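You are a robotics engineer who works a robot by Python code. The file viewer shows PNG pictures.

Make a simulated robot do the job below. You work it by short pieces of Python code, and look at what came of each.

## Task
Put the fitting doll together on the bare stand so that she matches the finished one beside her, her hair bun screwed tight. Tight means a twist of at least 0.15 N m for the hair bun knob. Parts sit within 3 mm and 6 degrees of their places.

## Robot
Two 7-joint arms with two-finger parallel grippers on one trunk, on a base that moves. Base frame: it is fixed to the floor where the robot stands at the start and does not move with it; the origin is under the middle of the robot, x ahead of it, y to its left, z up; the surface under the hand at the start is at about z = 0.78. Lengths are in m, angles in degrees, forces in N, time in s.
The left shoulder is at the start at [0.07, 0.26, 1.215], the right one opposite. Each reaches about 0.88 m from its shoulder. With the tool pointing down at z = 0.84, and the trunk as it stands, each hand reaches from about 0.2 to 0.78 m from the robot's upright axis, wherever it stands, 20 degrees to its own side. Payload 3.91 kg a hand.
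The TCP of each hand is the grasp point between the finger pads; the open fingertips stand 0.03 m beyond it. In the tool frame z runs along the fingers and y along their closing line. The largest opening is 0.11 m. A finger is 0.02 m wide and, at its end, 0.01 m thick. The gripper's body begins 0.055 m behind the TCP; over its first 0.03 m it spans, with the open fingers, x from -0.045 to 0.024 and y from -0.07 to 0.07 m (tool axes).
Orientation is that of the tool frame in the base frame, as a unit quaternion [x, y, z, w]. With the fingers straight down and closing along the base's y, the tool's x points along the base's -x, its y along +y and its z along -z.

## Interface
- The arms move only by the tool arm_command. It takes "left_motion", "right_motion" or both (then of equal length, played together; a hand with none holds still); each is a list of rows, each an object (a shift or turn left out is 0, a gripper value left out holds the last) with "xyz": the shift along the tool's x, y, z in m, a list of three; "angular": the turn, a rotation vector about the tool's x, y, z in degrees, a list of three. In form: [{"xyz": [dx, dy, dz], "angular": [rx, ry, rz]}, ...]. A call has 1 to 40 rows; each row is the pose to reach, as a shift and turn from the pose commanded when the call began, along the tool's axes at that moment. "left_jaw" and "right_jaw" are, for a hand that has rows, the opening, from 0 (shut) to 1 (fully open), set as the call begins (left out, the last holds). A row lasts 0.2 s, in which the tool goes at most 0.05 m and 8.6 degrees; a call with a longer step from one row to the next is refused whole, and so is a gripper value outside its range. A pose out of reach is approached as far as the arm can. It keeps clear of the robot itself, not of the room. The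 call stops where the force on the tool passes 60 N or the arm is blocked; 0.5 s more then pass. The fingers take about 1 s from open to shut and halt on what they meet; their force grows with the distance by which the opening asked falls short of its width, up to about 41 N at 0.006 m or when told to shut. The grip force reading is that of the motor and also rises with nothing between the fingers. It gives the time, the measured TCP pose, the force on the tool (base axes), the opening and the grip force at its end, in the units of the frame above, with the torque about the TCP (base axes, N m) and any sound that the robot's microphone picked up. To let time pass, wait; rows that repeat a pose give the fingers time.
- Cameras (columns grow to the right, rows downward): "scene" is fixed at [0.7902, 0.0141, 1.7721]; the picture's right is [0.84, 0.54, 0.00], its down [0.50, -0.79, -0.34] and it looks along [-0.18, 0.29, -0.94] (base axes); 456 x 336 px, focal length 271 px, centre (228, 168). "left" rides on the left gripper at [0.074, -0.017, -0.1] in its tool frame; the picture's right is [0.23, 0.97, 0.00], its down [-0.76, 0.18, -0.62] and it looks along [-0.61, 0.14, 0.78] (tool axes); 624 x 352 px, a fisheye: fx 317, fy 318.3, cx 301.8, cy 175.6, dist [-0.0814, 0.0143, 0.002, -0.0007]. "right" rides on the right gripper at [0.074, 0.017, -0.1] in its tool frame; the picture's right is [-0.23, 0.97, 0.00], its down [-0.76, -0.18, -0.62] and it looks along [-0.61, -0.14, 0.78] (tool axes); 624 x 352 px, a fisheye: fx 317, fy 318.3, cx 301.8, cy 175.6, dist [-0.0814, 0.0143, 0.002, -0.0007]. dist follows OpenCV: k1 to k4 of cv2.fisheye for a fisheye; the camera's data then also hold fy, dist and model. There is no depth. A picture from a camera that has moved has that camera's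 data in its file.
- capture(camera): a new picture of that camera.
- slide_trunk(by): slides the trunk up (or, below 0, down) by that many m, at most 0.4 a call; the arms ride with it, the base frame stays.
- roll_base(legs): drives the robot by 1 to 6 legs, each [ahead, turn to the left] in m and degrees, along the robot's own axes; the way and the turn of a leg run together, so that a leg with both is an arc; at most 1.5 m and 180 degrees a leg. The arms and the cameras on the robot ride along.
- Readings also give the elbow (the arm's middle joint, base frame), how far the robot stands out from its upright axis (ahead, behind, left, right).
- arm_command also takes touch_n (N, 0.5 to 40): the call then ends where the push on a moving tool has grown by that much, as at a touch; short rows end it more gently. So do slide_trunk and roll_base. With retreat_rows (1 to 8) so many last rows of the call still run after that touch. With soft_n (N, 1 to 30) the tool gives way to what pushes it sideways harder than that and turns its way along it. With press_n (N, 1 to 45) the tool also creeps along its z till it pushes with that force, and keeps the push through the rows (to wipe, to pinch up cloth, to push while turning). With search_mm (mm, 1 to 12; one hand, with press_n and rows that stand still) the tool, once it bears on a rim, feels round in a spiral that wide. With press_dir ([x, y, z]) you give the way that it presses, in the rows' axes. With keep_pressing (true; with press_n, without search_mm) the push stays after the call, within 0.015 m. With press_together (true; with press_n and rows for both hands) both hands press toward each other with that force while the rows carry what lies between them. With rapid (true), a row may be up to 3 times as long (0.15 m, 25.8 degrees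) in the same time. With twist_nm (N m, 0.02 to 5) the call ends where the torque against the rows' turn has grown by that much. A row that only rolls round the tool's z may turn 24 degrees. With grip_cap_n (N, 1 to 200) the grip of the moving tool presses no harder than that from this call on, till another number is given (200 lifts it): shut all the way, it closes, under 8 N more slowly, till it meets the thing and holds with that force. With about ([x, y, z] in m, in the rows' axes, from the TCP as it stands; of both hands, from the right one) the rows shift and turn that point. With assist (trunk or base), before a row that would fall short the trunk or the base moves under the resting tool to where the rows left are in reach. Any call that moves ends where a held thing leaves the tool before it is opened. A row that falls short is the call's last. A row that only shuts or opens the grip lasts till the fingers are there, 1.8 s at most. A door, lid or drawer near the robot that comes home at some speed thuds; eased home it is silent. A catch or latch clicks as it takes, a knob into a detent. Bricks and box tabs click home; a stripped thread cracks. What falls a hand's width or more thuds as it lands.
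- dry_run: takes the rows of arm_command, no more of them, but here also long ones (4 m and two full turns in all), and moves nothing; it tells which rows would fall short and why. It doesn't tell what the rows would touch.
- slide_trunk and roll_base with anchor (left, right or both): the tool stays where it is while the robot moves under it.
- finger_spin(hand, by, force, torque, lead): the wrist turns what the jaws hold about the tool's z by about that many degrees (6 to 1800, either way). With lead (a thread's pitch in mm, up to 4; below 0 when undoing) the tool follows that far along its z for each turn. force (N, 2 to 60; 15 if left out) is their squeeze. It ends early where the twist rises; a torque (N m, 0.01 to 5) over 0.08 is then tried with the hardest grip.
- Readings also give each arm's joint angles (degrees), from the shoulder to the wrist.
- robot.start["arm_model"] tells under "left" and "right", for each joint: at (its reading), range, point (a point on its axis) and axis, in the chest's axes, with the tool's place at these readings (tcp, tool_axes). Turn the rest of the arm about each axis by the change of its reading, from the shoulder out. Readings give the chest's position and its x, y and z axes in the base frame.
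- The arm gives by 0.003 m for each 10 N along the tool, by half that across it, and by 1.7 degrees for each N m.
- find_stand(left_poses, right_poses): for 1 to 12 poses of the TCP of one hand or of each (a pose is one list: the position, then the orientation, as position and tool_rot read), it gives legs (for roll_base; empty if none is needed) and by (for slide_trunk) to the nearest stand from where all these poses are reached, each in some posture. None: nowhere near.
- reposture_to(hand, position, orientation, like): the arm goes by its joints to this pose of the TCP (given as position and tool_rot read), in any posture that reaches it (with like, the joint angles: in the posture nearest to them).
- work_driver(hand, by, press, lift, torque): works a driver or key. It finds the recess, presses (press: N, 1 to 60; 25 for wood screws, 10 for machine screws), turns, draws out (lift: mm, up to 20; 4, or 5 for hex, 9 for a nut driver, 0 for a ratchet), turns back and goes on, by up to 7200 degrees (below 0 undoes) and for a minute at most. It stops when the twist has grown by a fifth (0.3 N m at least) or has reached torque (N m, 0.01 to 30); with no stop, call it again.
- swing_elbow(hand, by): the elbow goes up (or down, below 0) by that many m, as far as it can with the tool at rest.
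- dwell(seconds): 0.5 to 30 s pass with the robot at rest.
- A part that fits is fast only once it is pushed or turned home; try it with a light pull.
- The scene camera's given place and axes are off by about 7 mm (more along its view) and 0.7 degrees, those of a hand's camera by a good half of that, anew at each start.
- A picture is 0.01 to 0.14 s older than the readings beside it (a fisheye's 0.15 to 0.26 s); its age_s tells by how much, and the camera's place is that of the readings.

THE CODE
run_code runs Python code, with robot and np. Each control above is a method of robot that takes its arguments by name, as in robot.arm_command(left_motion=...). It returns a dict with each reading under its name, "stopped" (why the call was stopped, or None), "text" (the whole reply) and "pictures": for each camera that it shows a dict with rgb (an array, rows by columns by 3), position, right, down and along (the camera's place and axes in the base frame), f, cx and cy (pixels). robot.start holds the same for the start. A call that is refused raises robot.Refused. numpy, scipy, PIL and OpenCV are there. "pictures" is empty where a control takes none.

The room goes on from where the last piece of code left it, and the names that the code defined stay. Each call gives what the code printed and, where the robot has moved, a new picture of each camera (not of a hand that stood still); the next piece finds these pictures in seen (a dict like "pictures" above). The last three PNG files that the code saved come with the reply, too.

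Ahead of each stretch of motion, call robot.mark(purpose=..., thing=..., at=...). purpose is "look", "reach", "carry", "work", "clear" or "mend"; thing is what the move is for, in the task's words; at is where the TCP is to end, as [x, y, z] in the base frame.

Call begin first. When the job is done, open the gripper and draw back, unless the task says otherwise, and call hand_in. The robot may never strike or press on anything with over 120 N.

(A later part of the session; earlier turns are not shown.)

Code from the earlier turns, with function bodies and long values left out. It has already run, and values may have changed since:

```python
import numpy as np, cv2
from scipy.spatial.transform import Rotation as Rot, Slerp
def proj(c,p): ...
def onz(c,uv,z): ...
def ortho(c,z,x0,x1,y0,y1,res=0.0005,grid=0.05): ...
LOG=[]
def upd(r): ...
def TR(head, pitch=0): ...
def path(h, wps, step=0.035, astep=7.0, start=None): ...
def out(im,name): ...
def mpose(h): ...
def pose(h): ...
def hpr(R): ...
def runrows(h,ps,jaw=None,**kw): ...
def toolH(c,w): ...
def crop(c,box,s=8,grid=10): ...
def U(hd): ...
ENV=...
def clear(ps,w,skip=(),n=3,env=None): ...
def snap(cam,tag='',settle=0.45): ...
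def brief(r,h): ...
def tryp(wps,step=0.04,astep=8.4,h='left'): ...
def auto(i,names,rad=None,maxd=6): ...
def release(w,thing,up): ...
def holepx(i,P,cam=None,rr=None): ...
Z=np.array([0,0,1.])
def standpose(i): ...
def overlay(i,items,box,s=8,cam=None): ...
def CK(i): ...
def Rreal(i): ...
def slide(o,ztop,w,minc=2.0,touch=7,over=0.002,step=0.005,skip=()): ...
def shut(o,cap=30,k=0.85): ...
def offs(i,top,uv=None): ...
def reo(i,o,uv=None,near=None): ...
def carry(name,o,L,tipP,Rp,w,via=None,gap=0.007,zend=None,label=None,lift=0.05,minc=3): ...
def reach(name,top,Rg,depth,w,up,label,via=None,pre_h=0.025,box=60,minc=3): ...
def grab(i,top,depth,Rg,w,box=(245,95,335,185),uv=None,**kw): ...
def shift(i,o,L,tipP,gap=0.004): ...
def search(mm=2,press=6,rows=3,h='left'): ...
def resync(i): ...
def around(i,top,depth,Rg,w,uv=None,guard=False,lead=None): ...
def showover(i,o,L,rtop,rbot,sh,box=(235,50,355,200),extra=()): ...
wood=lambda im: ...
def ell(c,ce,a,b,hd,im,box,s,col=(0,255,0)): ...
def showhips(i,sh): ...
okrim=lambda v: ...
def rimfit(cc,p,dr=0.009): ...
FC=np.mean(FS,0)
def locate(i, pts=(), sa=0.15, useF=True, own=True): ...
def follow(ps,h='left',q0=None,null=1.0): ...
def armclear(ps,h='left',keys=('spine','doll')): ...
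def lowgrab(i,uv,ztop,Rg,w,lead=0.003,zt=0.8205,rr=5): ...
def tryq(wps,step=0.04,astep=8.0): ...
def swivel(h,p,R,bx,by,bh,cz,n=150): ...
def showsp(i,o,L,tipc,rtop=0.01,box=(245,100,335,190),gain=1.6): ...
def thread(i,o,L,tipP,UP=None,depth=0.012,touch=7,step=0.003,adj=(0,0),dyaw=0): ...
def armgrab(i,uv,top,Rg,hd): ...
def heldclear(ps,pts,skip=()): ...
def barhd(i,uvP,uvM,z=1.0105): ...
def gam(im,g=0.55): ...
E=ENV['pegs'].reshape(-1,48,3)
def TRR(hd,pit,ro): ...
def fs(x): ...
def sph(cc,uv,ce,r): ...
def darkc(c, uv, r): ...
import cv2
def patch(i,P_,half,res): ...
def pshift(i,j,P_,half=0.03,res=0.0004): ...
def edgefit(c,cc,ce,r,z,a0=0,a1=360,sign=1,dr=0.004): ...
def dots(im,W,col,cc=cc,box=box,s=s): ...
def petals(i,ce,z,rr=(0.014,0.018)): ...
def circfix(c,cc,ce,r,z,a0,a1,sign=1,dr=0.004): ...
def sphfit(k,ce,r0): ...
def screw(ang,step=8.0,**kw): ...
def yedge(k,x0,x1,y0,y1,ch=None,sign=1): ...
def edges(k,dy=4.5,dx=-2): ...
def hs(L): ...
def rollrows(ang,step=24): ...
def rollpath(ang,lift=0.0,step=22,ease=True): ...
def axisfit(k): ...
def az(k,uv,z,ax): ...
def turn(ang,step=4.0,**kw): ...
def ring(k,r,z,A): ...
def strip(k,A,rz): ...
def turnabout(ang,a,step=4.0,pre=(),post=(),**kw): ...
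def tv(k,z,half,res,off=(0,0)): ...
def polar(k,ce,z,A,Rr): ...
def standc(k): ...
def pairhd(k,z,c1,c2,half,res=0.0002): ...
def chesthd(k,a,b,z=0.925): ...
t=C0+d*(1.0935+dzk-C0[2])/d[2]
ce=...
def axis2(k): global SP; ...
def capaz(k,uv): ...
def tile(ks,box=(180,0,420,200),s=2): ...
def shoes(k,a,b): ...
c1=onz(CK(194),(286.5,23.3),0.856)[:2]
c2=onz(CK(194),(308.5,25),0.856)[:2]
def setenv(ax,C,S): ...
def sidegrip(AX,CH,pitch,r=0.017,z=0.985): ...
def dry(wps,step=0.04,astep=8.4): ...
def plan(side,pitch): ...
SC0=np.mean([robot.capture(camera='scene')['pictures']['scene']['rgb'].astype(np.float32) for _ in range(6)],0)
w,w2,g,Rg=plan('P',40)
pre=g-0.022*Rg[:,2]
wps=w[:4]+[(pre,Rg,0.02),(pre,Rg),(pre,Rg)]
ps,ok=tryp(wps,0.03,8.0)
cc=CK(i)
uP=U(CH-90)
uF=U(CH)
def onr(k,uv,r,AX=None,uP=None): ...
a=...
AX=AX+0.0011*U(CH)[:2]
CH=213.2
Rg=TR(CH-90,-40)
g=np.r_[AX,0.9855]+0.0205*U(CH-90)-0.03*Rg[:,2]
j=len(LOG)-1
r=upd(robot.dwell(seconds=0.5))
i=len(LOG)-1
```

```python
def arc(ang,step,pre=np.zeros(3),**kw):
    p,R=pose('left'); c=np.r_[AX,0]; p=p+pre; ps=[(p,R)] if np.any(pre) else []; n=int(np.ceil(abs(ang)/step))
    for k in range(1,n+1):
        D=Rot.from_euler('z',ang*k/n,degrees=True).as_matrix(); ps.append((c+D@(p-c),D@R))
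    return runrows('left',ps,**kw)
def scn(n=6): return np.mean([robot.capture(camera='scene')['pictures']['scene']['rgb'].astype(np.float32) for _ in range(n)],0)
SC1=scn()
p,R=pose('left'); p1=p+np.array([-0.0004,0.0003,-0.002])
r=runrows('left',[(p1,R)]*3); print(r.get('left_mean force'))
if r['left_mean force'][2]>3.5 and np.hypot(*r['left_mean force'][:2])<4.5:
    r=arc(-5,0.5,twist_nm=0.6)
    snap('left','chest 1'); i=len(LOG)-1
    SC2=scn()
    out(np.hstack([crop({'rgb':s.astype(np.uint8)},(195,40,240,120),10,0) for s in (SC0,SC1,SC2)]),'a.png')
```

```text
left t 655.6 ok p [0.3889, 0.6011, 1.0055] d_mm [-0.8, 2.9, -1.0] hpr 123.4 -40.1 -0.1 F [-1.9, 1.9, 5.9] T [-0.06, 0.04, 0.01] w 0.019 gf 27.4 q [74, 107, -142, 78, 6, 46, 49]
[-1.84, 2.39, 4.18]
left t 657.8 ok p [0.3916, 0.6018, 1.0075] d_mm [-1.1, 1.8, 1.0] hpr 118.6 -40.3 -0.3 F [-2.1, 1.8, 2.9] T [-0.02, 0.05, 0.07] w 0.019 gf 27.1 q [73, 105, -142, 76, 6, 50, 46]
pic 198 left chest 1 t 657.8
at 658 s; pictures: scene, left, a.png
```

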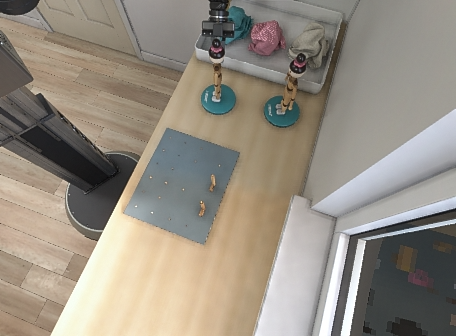

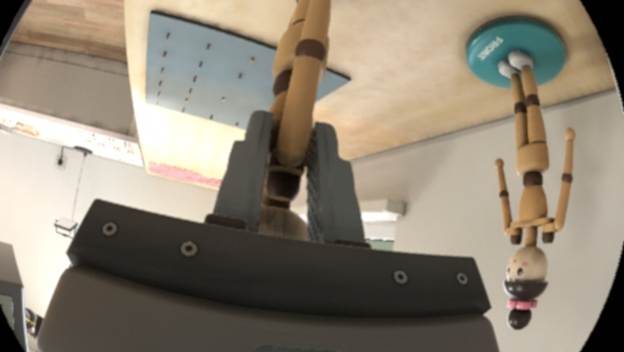

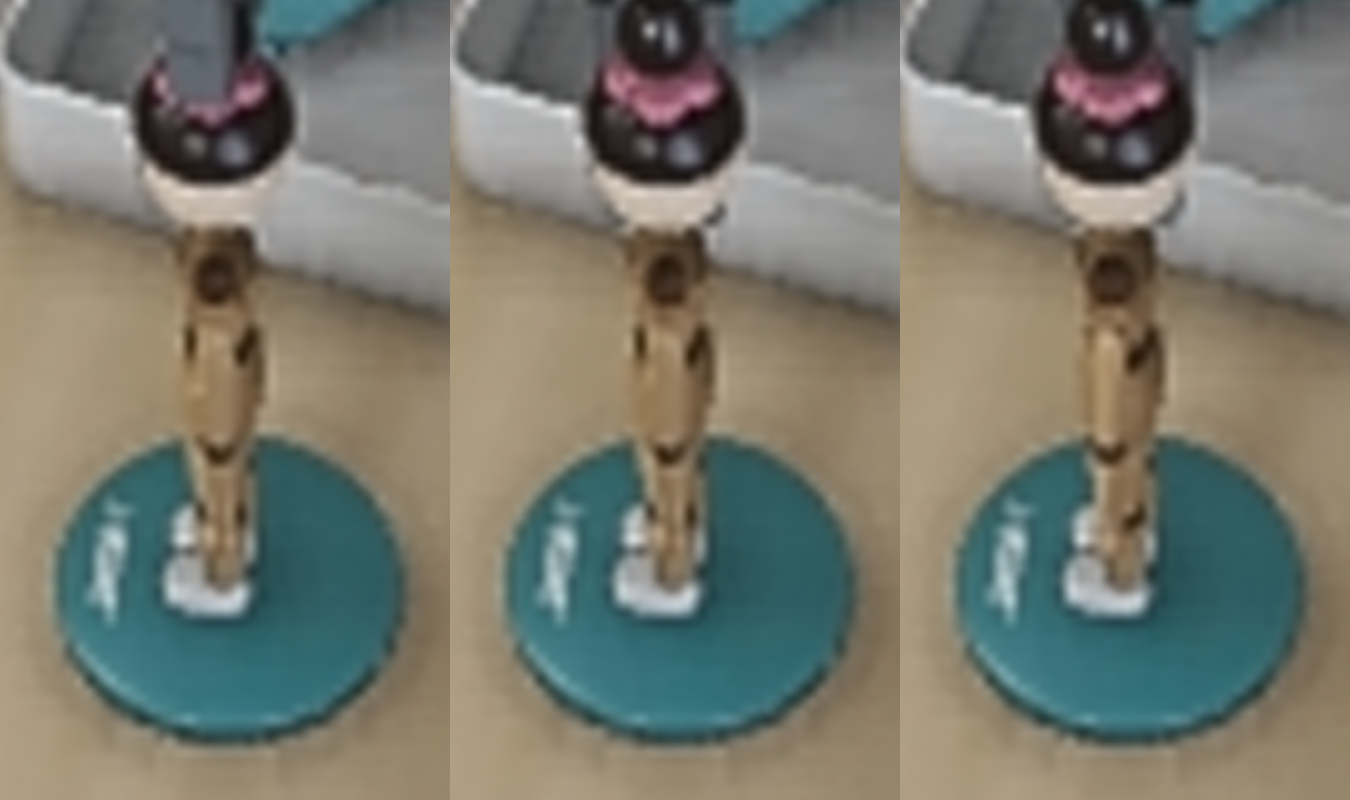

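```python
def shift(a,b,box):
    x0,y0,x1,y1=box; A_=cv2.resize(a[y0:y1,x0:x1,0],None,fx=6,fy=6,interpolation=cv2.INTER_CUBIC); B_=cv2.resize(b[y0:y1,x0:x1,0],None,fx=6,fy=6,interpolation=cv2.INTER_CUBIC)
    W=np.eye(2,3,dtype=np.float32); c_,W=cv2.findTransformECC(A_,B_,W,cv2.MOTION_TRANSLATION,(3,100,1e-5),None,5); return np.round(W[:,2]/6,2),round(c_,3)
print(shift(SC0,SC1,(202,87,210,105)),shift(SC0,SC2,(202,87,210,105)))
r=arc(-4.5,0.5,pre=np.array([-0.0002,0.0002,-0.0005]),twist_nm=0.6)
r=upd(robot.dwell(seconds=0.5)); brief(r,'left')
snap('left','chest 2'); i=len(LOG)-1; print(hpr(Rreal(i)))
SC3=scn(); print(shift(SC0,SC3,(202,87,210,105)))
out(np.hstack([crop({'rgb':s.astype(np.uint8)},(195,40,240,120),10,0) for s in (SC1,SC2,SC3)]),'a.png')
out(np.hstack([crop(LOG[k],(240,0,360,230),4) for k in (197,198,i)]),'b.png')
```

```text
(array([ 0., -0.], dtype=float32), 1.0) (array([0.01, 0.03], dtype=float32), 0.999)
left t 659.8 ok p [0.395, 0.6033, 1.0065] d_mm [-0.4, 1.7, 0.5] hpr 114.4 -40.4 -0.0 F [-1.1, 2.3, 5.6] T [-0.02, 0.03, 0.08] w 0.019 gf 27.5 q [73, 103, -143, 73, 7, 54, 44]
left t 660.3 ok p [0.3951, 0.6033, 1.0066] d_mm [-0.3, 1.7, 0.6] hpr 114.2 -40.3 0.0 F [-1.8, 2.1, 4.9] T [-0.02, 0.05, -0.02] w 0.019 gf 26.6 q [73, 103, -143, 73, 7, 54, 44]
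pic 199 left chest 2 t 660.3
(np.float64(114.07040630223055), np.float64(-40.20669978521566), np.float64(-0.03457075226787609))
(array([0.  , 0.04], dtype=float32), 0.999)
at 660 s; pictures: scene, left, a.png, b.png
```

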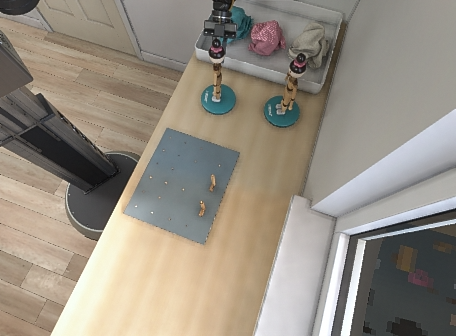

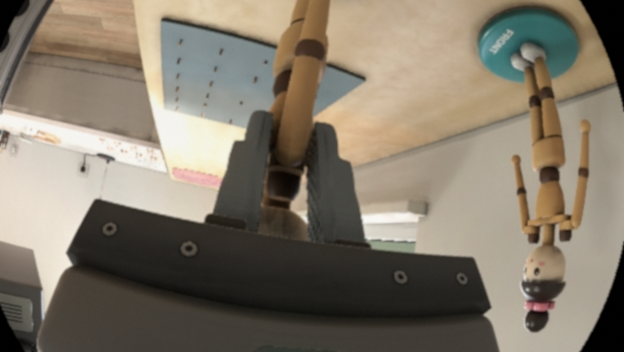

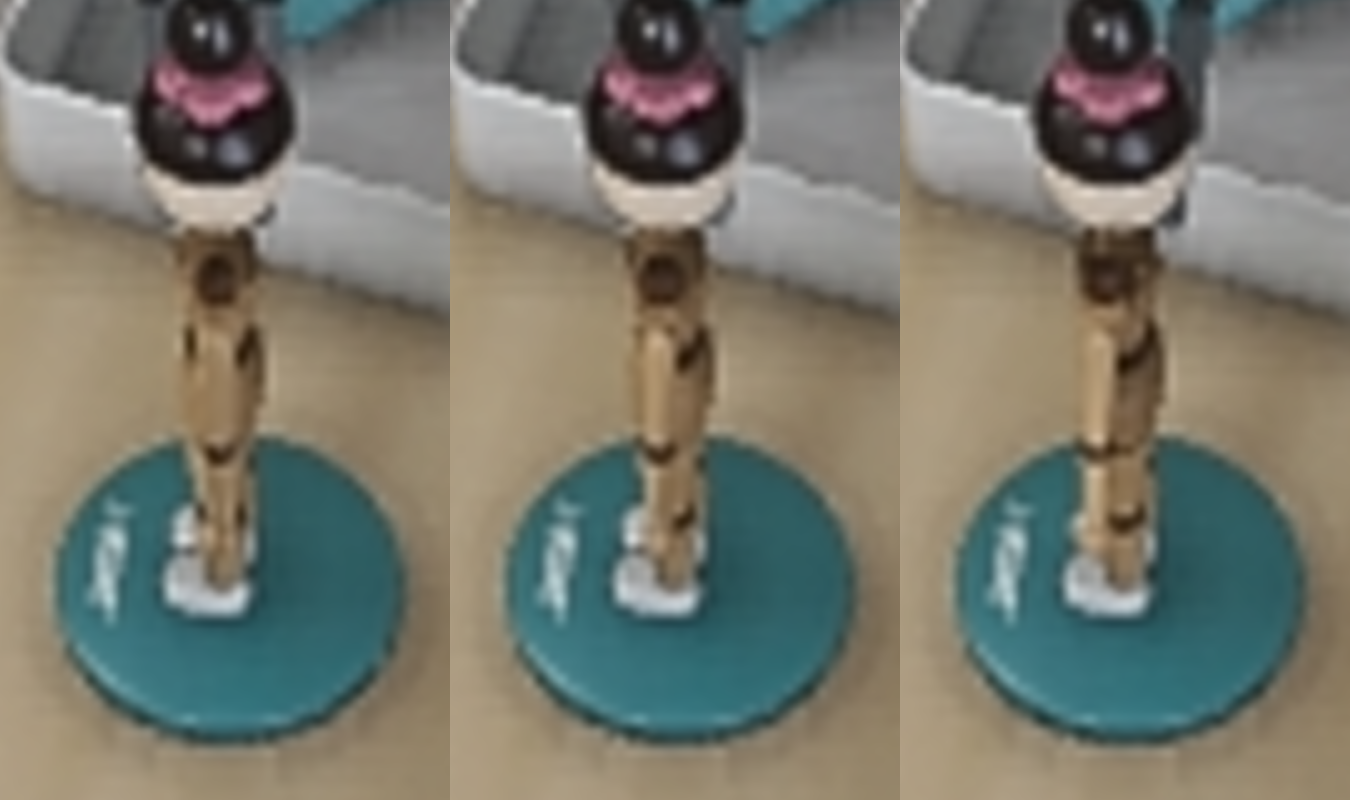

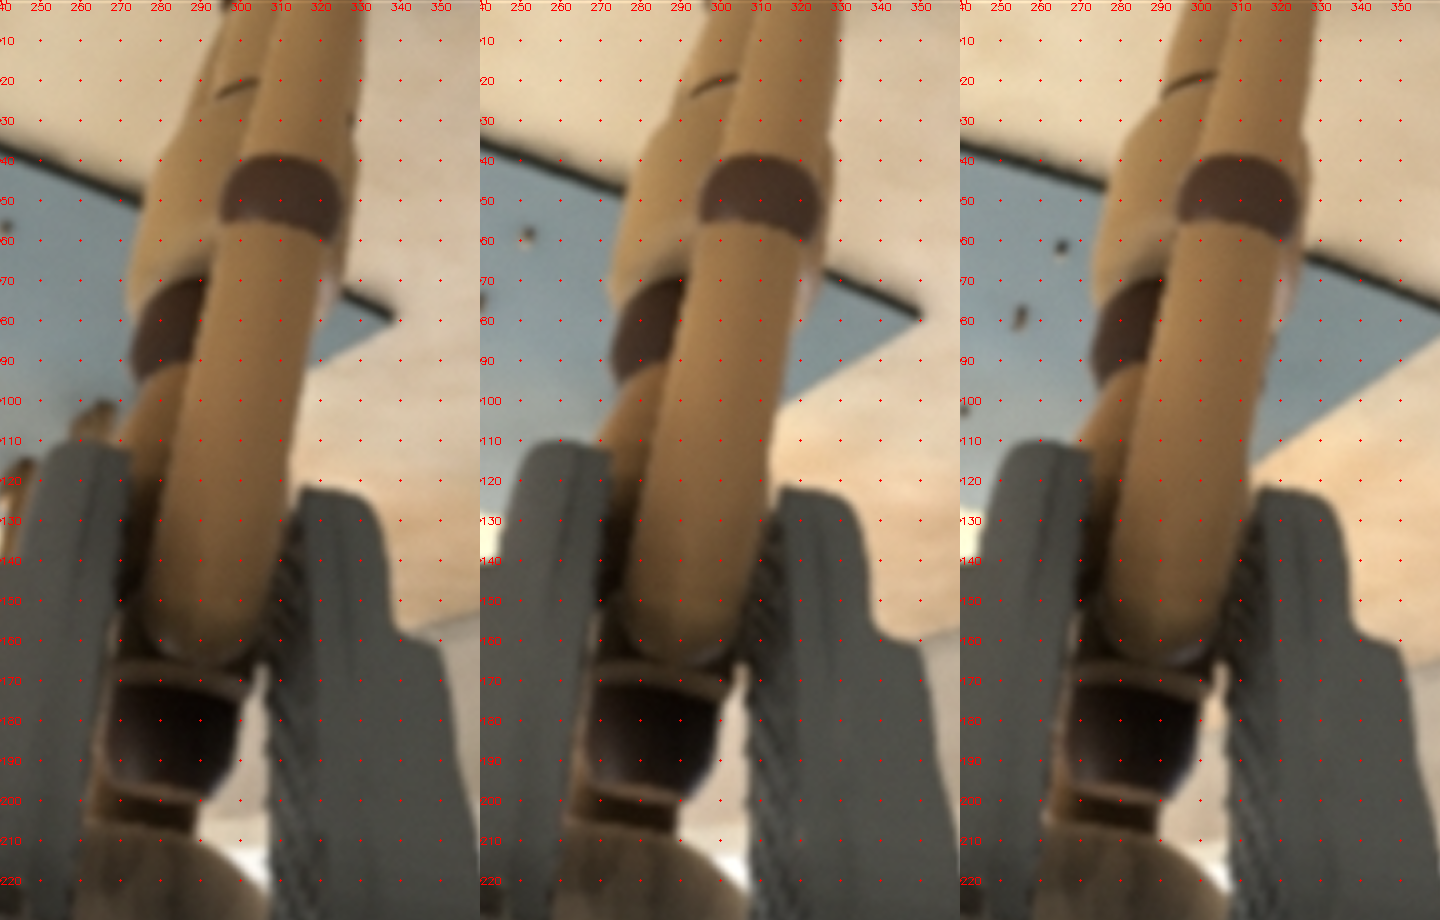

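```python
CH=204.3; setenv(AX,CH,204.3)
p,R=pose('left'); c=np.r_[AX,0]
Rv=TR(191,-6); camp=np.r_[AX,1.19]+0.16*U(204); pv=camp-Rv@np.array([0.074,-0.017,-0.1]); print(pv)
wps=[(p-0.03*R[:,2],R,0.02),(p-0.06*R[:,2],R),(c+0.105*U(150)+Z*1.08,TR(148,-26)),(pv,Rv),(pv,Rv),(pv,Rv)]
ps,ok=tryp(wps,0.03,8.0); cl=clear(ps,0.05,n=5); print(ok,cl)
if ok and cl[0][2]>4:
    robot.mark(purpose='clear',thing='chest',at=pv.tolist())
    r=runrows('left',[(p+Z*0.001,R)],jaw=0.05/0.11,grip_cap_n=200)
    r=runrows('left',path('left',wps,0.03,8.0))
    snap('left','front check'); i=len(LOG)-1
    out(crop(LOG[i],(215,0,395,240),5),'a.png')
```

```text
[0.34496555 0.53225416 1.09828292]
16 every row is in reach
True [('chestOn', 'finger', 16.1), ('headOn', 'finger', 16.2), ('armOnP', 'finger', 16.8), ('capOnP', 'finger', 17.4), ('neckOn', 'finger', 25.8)]
left t 661.2 ok p [0.3948, 0.6021, 1.0056] d_mm [-0.6, 0.5, -1.4] hpr 113.7 -40.3 -0.1 F [-0.7, -1.1, -0.7] T [0.03, 0.03, 0.0] w 0.0501 gf 0.0 q [73, 102, -143, 73, 7, 54, 44]
left t 664.9 ok p [0.3438, 0.5322, 1.0974] d_mm [-1.2, -0.1, -0.9] hpr -169.0 -6.2 0.2 F [0.5, 0.8, 0.4] T [-0.04, 0.01, 0.01] w 0.0501 gf 0.1 q [41, 121, -89, 126, -36, -7, 124]
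pic 200 left front check t 664.9
at 665 s; pictures: scene, left, a.png
```

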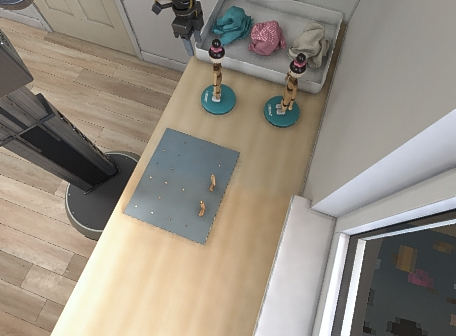

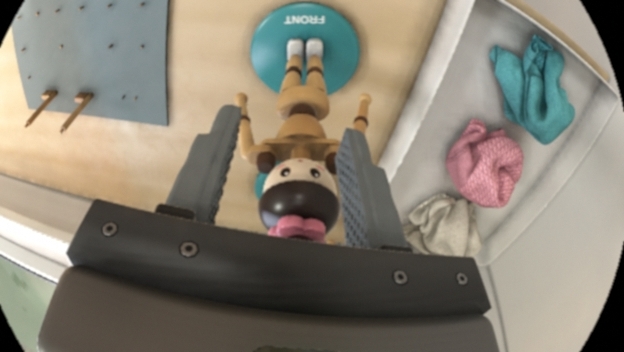

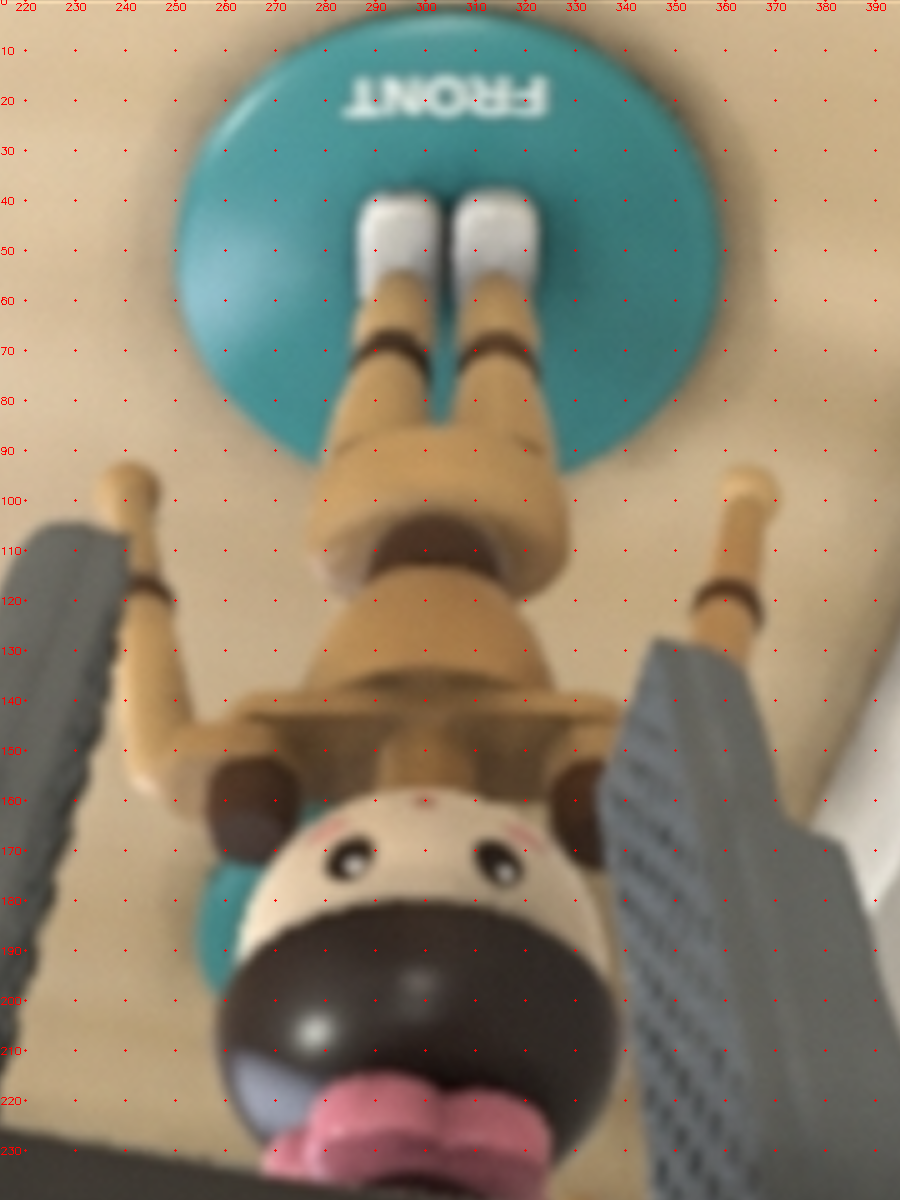

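```python
k=200; cc=CK(k); C0=np.array(cc['position'])
sc,dzk,n=standc(k); print('stand',sc,dzk,n)
def ray(uv):
    d=onz(cc,uv,C0[2]-1)-C0; return d/np.linalg.norm(d)*np.sign(d@np.array(cc['along']))
# hair outline -> axis
ax,e=circfix(LOG[k],cc,np.r_[AX,0],0.028,1.055+dzk,204-80,204+80,dr=0.004); print('axis',ax,e)
def onsph(uv,ce,r):
    d=ray(uv); o=C0-ce; b=o@d; t=-b-np.sqrt(b*b-o@o+r*r); return C0+t*d
ce=np.r_[ax,1.044+dzk]; E=[onsph(uv,ce,0.0265) for uv in [(285,171.8),(314.8,172.6),(300,160.3)]]
a=[np.degrees(np.arctan2(*(q-ce)[1::-1]))%360 for q in E]; print('eyes, mouth',np.round(a,1),'face',round((a[0]+a[1])/2,1),[round(q[2],4) for q in E])
print('chest',chesthd(k,(240.7,98),(364.7,98.7)),chesthd(k,(244.3,117),(360.3,118),0.957),chesthd(k,(270,142.5),(330,142.5),0.995))
print('FRONT line',chesthd(k,(285,19.5),(324,19),0.792),'O',az(k,(303.7,19.3),0.792+dzk,sc))
print('shoes',shoes(k,(295,44),(314,43.5)))
c1=onz(cc,(293,68),0.856)[:2]; c2=onz(cc,(314.3,68.3),0.856)[:2]; print('knees',pairhd(k,0.856,c2,c1,0.006))
t=ortho(cc,1.0825+dzk,ax[0]-0.03,ax[0]+0.03,ax[1]-0.03,ax[1]+0.03,0.0001,0.01).copy()
tb=ortho(cc,1.0755+dzk,ax[0]-0.03,ax[0]+0.03,ax[1]-0.03,ax[1]+0.03,0.0001,0.01).copy()
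for im in (t,tb):
    for j in range(5):
        q=0.012*U(204+18+72*j); cv2.circle(im,(int(300-q[1]/0.0001),int(300-q[0]/0.0001)),68,(0,255,0),1)
out(np.hstack([t,tb]),'a.png')
out(polar(k,sc,0.792+dzk,np.arange(160,250,0.1),np.arange(0.04,0.07,0.0002)),'b.png')
```

```text
stand [0.41209046 0.56491563] 0.0007764431258558968 124
axis [0.4139 0.5658] 0.27
Traceback (most recent call last):
  File "code284", line 9, in <module>
    ce=np.r_[ax,1.044+dzk]; E=[onsph(uv,ce,0.0265) for uv in [(285,171.8),(314.8,172.6),(300,160.3)]]
                               ~~~~~^^^^^^^^^^^^^^
  File "code284", line 8, in onsph
    d=ray(uv); o=C0-ce; b=o@d; t=-b-np.sqrt(b*b-o@o+r*r); return C0+t*d
  File "code284", line 4, in ray
    d=onz(cc,uv,C0[2]-1)-C0; return d/np.linalg.norm(d)*np.sign(d@np.array(cc['along']))
      ~~~^^^^^^^^^^^^^^^
  File "code2", line 27, in onz
    d=ray(c,uv); p=np.array(c['position']); return p+d*(z-p[2])/d[2]
TypeError: ray() takes 1 positional argument but 2 were given
at 665 s; pictures: none, as the robot has not moved
```

```python
import linecache,ast
src=''.join(linecache.getlines('code2'))
for nd in ast.parse(src).body:
    if isinstance(nd,ast.FunctionDef) and nd.name=='ray': s_=ast.get_source_segment(src,nd); print(s_); exec(s_,globals())
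def onsph(uv,ce,r):
    d=np.asarray(ray(cc,uv)); d=d/np.linalg.norm(d); o=C0-ce; b=o@d; t=-b-np.sqrt(max(b*b-o@o+r*r,0)); return C0+t*d
ce=np.r_[ax,1.044+dzk]; E=[onsph(uv,ce,0.0265) for uv in [(285,171.8),(314.8,172.6),(300,160.3)]]
a=[np.degrees(np.arctan2((q-ce)[1],(q-ce)[0]))%360 for q in E]; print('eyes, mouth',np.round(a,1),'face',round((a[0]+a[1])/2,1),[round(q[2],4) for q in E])
print('chest',chesthd(k,(240.7,98),(364.7,98.7)),chesthd(k,(244.3,117),(360.3,118),0.957),chesthd(k,(270,142.5),(330,142.5),0.995))
print('FRONT line',chesthd(k,(285,19.5),(324,19),0.792),'O',az(k,(303.7,19.3),0.792+dzk,sc))
print('shoes',shoes(k,(295,44),(314,43.5)))
c1=onz(cc,(293,68),0.856)[:2]; c2=onz(cc,(314.3,68.3),0.856)[:2]; print('knees',pairhd(k,0.856,c2,c1,0.006))
t=ortho(cc,1.0825+dzk,ax[0]-0.03,ax[0]+0.03,ax[1]-0.03,ax[1]+0.03,0.0001,0.01).copy()
tb=ortho(cc,1.0755+dzk,ax[0]-0.03,ax[0]+0.03,ax[1]-0.03,ax[1]+0.03,0.0001,0.01).copy()
for im in (t,tb):
    for j in range(5):
        q=0.0115*U(204+18+72*j); cv2.circle(im,(int(300-q[1]/0.0001),int(300-q[0]/0.0001)),70,(0,255,0),1)
out(np.hstack([t,tb]),'a.png')
out(polar(k,sc,0.792+dzk,np.arange(160,250,0.1),np.arange(0.04,0.07,0.0002)),'b.png')
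```

```text
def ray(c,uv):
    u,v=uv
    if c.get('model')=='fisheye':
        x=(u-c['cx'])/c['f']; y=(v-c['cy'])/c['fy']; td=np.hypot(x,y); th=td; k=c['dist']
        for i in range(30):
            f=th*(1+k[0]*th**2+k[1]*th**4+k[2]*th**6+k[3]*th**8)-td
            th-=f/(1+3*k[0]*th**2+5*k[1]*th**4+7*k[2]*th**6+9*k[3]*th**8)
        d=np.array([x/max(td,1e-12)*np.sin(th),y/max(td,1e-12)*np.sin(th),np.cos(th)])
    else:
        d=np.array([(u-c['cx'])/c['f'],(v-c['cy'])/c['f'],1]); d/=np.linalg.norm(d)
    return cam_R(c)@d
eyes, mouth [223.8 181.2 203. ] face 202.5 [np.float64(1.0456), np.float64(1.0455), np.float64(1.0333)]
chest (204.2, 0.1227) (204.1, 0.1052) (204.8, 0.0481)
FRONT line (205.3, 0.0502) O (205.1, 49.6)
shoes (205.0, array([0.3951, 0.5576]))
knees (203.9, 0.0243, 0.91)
at 665 s; pictures: a.png, b.png
```

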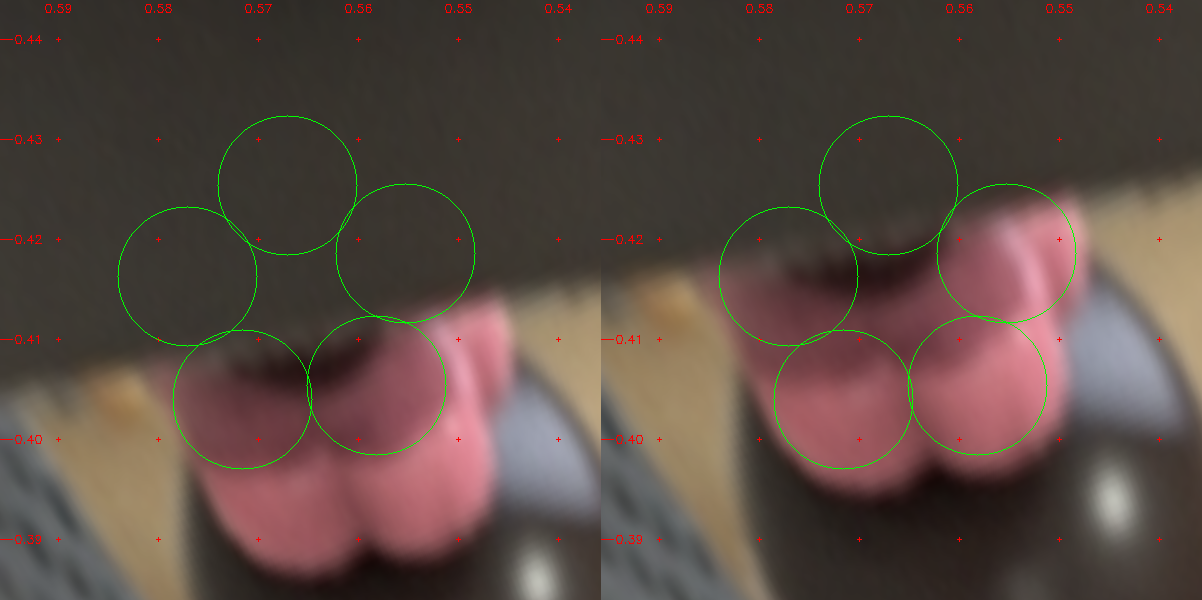

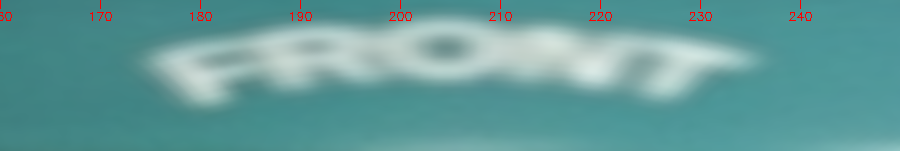

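```python
p,R=pose('left'); Re=TR(191,-22); pe=np.array([0.265,0.485,1.13])
ps,ok=tryp([(pe,Re),(pe,Re),(pe,Re)],0.03,8.0); print(ok,clear(ps,0.11))
if ok:
    robot.mark(purpose='clear',thing='fitting doll',at=pe.tolist())
    r=runrows('left',ps,jaw=1.0)
    snap('left','drawn back'); i=len(LOG)-1
    def elev(k,ax,half=0.085,z0=0.78,z1=1.125,res=0.0004):
        cc=CK(k); v=np.r_[ax,0]-np.array(cc['position']); v[2]=0; v/=np.linalg.norm(v); e=np.cross(v,Z)
        S_,Zz=np.meshgrid(np.arange(-half,half,res),np.arange(z1,z0,-res)); W=np.r_[ax,0]+S_[...,None]*e+Zz[...,None]*Z
        q=np.asarray(proj(cc,W.reshape(-1,3))).reshape(*S_.shape,2).astype(np.float32); im=cv2.remap(LOG[k]['rgb'],q[...,0],q[...,1],cv2.INTER_CUBIC).copy()
        for z in np.arange(0.8,z1,0.02): y=int((z1-z)/res); cv2.line(im,(0,y),(25,y),(255,0,0),1); cv2.putText(im,'%.2f'%z,(26,y+4),0,0.4,(255,0,0),1)
        return im
    out(np.hstack([elev(i,ax),elev(5,np.array(FC[:2])),elev(195,np.array(FC[:2]))]),'a.png')
    s=scn(); out(crop({'rgb':s.astype(np.uint8)},(190,30,320,135),9,0),'b.png')
```

```text
6 left hand would fall short: row 4, 5, 6 (row 4: joint 4 at its end (1 is at the shoulder); short by 0.006 m and 1.0 degrees; the last pose is in reach with the trunk moved by -0.25 m; with assist the 
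False [('hairOn', 'finger', 57.7), ('headOn', 'finger', 60.8), ('flowerOn', 'finger', 64.3)]
at 665 s; pictures: scene
```

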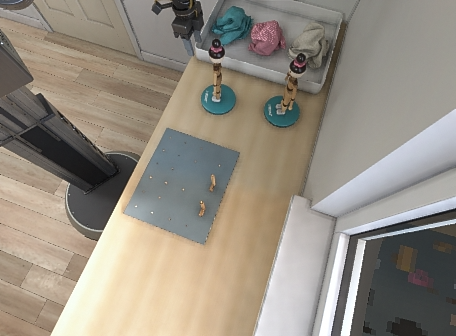

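```python
def elev(k,ax,half=0.085,z0=0.78,z1=1.125,res=0.0004):
    cc=CK(k); v=np.r_[ax,0]-np.array(cc['position']); v[2]=0; v/=np.linalg.norm(v); e=np.cross(v,Z)
    S_,Zz=np.meshgrid(np.arange(-half,half,res),np.arange(z1,z0,-res)); W=np.r_[ax,0]+S_[...,None]*e+Zz[...,None]*Z
    q=np.asarray(proj(cc,W.reshape(-1,3))).reshape(*S_.shape,2).astype(np.float32); im=cv2.remap(LOG[k]['rgb'],q[...,0],q[...,1],cv2.INTER_CUBIC).copy()
    for z in np.arange(0.8,z1,0.02): y=int((z1-z)/res); cv2.line(im,(0,y),(25,y),(255,0,0),1); cv2.putText(im,'%.2f'%z,(26,y+4),0,0.4,(255,0,0),1)
    return im
for pe,Re in [(np.array([0.27,0.50,1.07]),TR(191,-22)),(np.array([0.28,0.50,1.06]),TR(191,-20)),(np.array([0.28,0.51,1.07]),TR(191,-12))]:
    ps,ok=tryp([(pe,Re),(pe,Re),(pe,Re)],0.03,8.0); print(ok,clear(ps,0.11))
    if ok: break
if ok:
    robot.mark(purpose='clear',thing='fitting doll',at=pe.tolist())
    r=runrows('left',ps,jaw=1.0)
    snap('left','drawn back'); i=len(LOG)-1
    out(np.hstack([elev(i,ax),elev(5,np.array(FC[:2])),elev(195,np.array(FC[:2]))]),'a.png')
    s=scn(); out(crop({'rgb':s.astype(np.uint8)},(190,30,320,135),9,0),'b.png')
```

```text
5 every row is in reach
True [('hairOn', 'finger', 59.5), ('headOn', 'finger', 61.3), ('flowerOn', 'finger', 70.2)]
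left t 666.3 ok p [0.2702, 0.498, 1.0683] d_mm [0.2, -2.0, -1.7] hpr -168.7 -22.0 0.3 F [-0.5, -0.4, 0.5] T [0.0, 0.0, -0.01] w 0.11 gf 0.1 q [61, 131, -128, 137, -6, -27, 97]
pic 201 left drawn back t 666.3
at 666 s; pictures: scene, left, a.png, b.png
```

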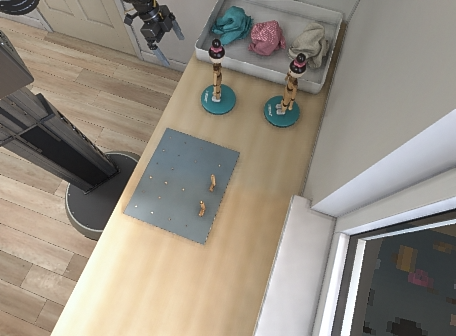

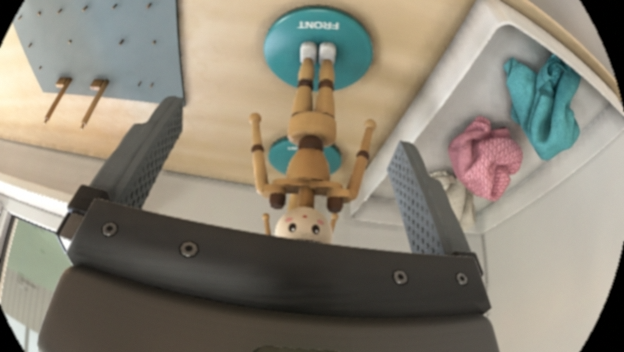

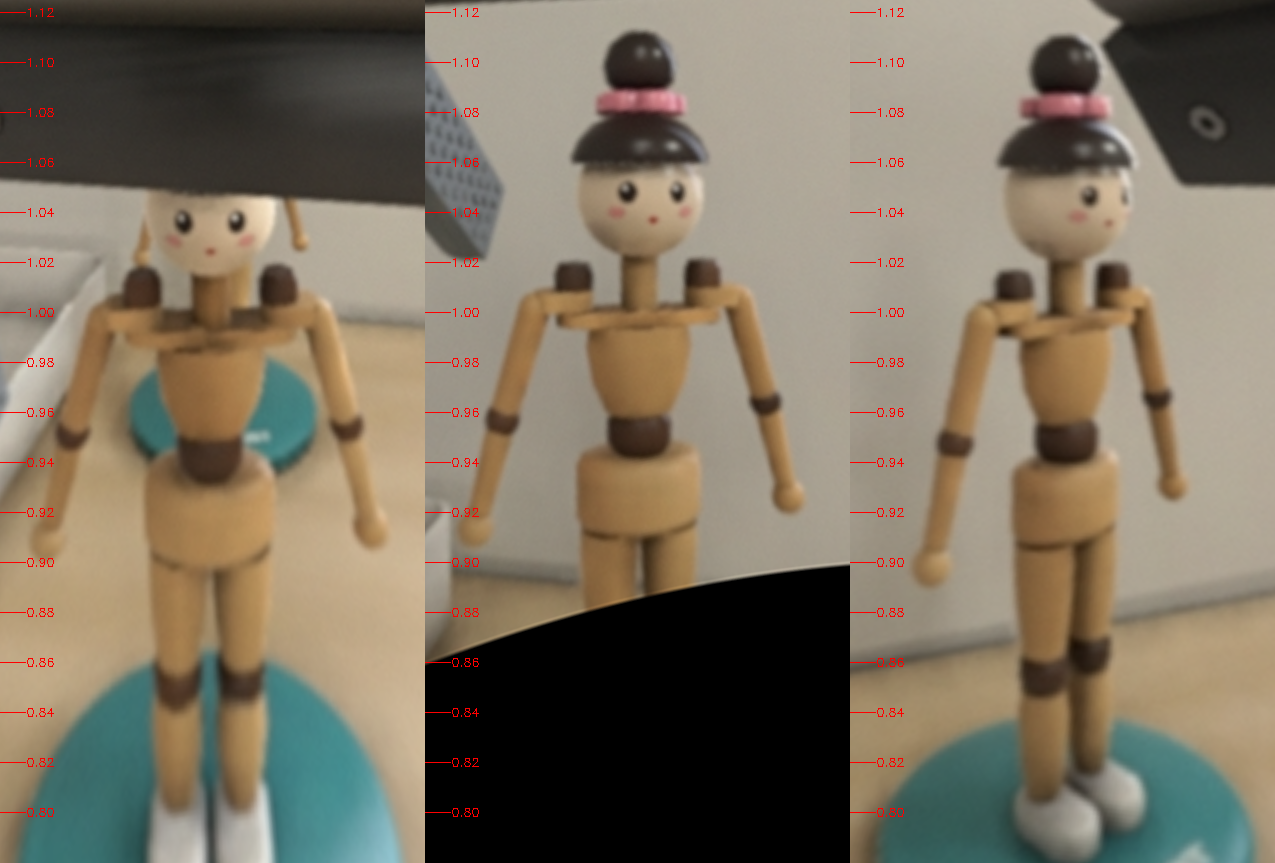

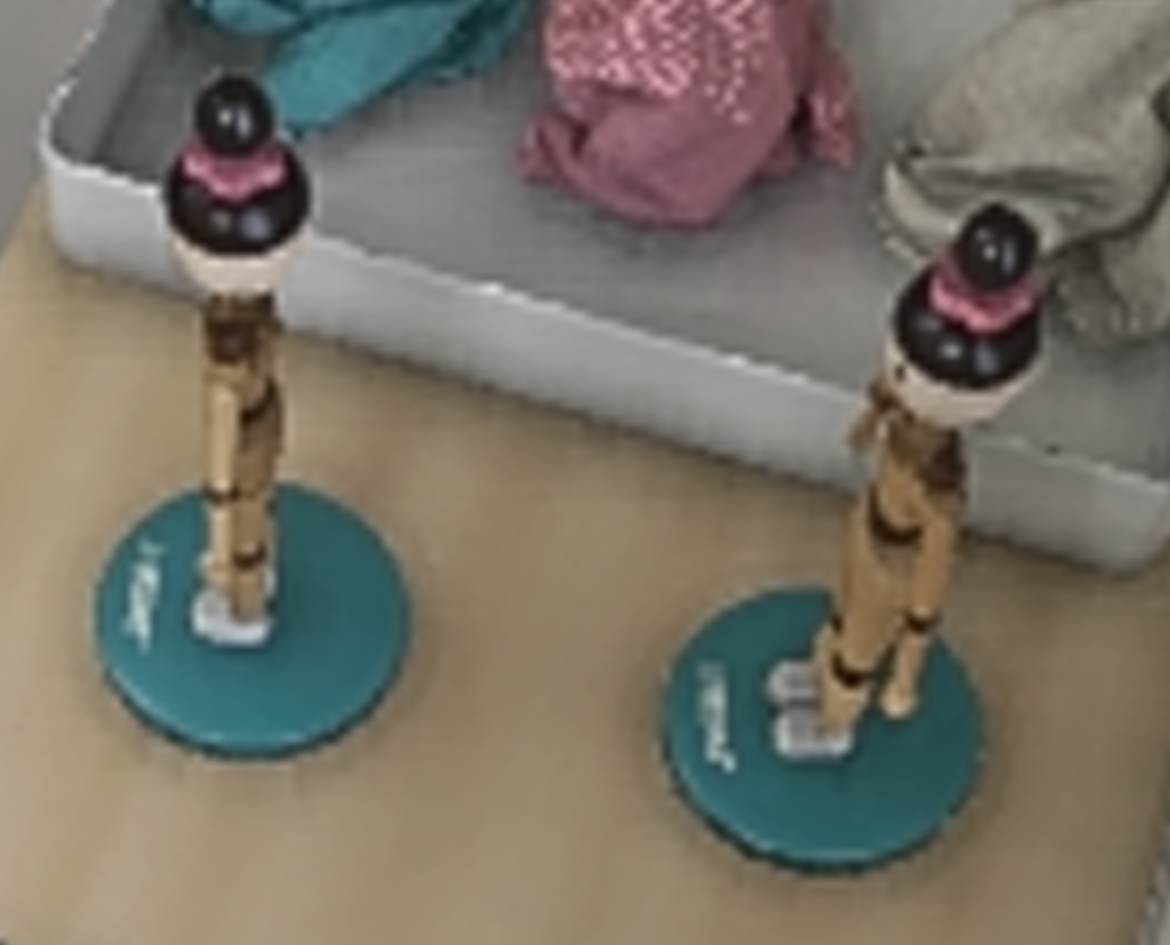

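```python
snap('left','drawn back rest'); k2=len(LOG)-1
out(crop(LOG[k2],(235,100,390,225),8,5),'a.png'); out(crop(LOG[200],(225,85,380,185),8,5),'b.png')
print(np.array(CK(k2)['position']),np.array(CK(200)['position']),hpr(Rreal(k2)))
```

```text
pic 202 left drawn back rest t 666.3
[0.1622704  0.46567217 1.13543324] [0.25885261 0.50264057 1.19194813] (np.float64(-168.73228624869503), np.float64(-22.012657073168466), np.float64(0.16642049191579972))
at 666 s; pictures: a.png, b.png
```

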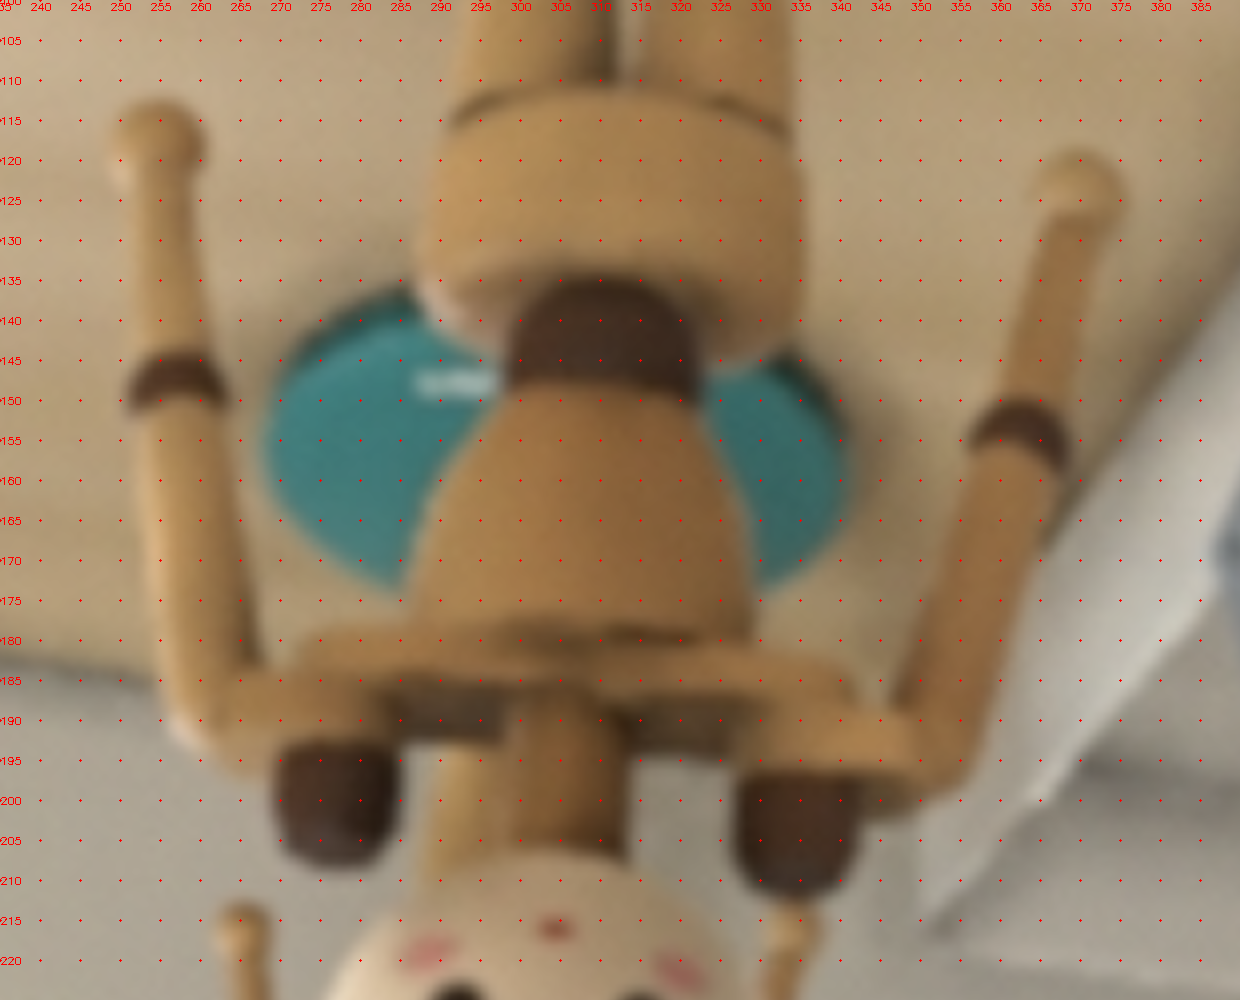

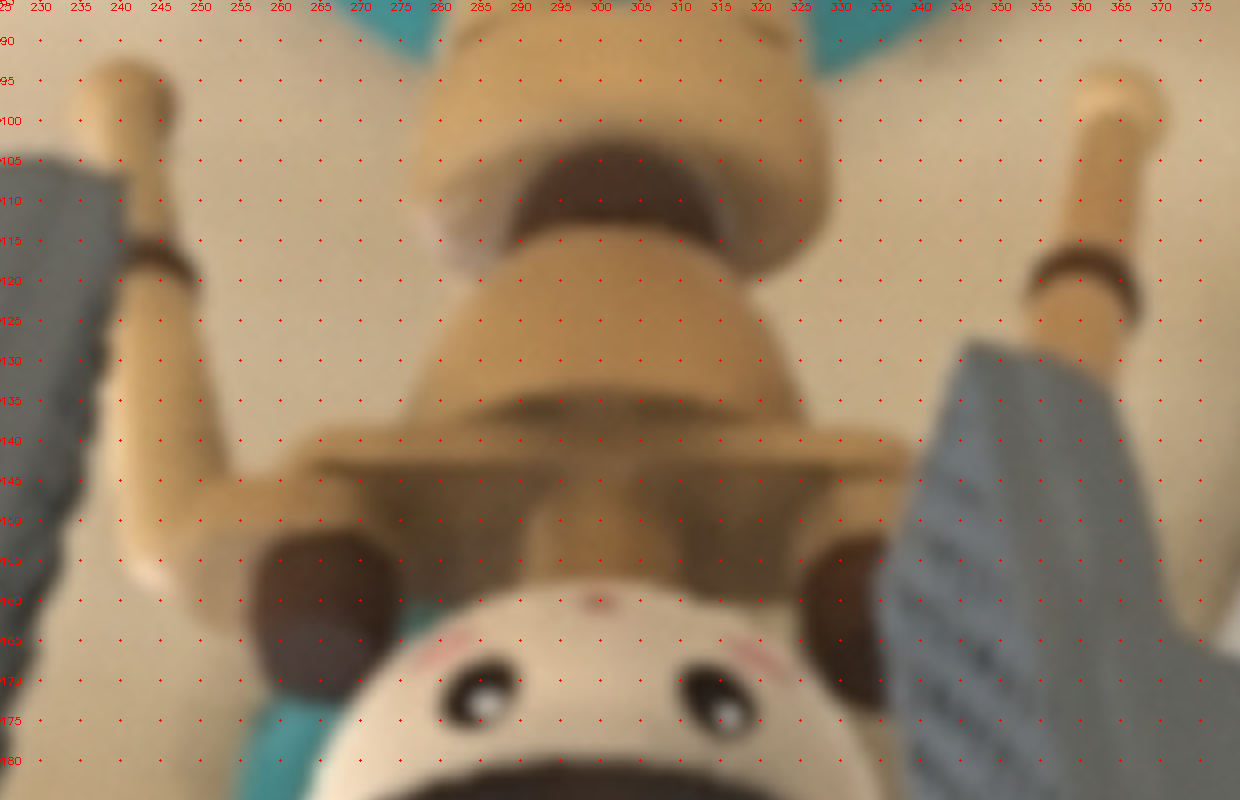

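```python
def tri(obs):
    A_=np.zeros((3,3)); b_=np.zeros(3)
    for k,uv in obs:
        c=CK(k); d=ray(c,uv); M=np.eye(3)-np.outer(d,d); A_+=M; b_+=M@np.array(c['position'])
    return np.linalg.solve(A_,b_)
pts={'handM':((254.7,118.3),(240.6,98.6)),'handP':((369.8,124.3),(364.7,98.8)),'elbowM':((257.3,150),(243.8,121.3)),'elbowP':((362.3,156),(360.3,122.7)),'capM':((277.1,200.3),(265.7,162)),'capP':((334.7,204.2),(334.3,163))}
Q={n:tri([(k2,a),(200,b)]) for n,(a,b) in pts.items()}; m=(Q['capM']+Q['capP'])/2
for n,q in Q.items(): print(n,'side',round((q-m)@U(294.2)*1000,1),'front',round((q-m)@U(204.2)*1000,1),'z',round(q[2],4))
print(m)
r=robot.capture(camera='right'); out(r['pictures']['right'],'a.png')
```

```text
handM side 64.6 front -0.6 z 0.9129
handP side -64.1 front -0.1 z 0.9125
elbowM side 53.8 front 0.6 z 0.9562
elbowP side -54.2 front -1.2 z 0.9546
capM side 26.9 front 0.3 z 1.0113
capP side -26.9 front -0.3 z 1.011
[0.41220661 0.56555962 1.01117583]
at 666 s; pictures: a.png
```

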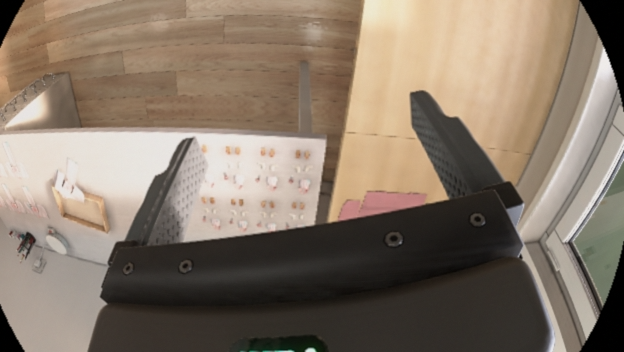

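Request:
hand_in()

```text
Handed in.
```

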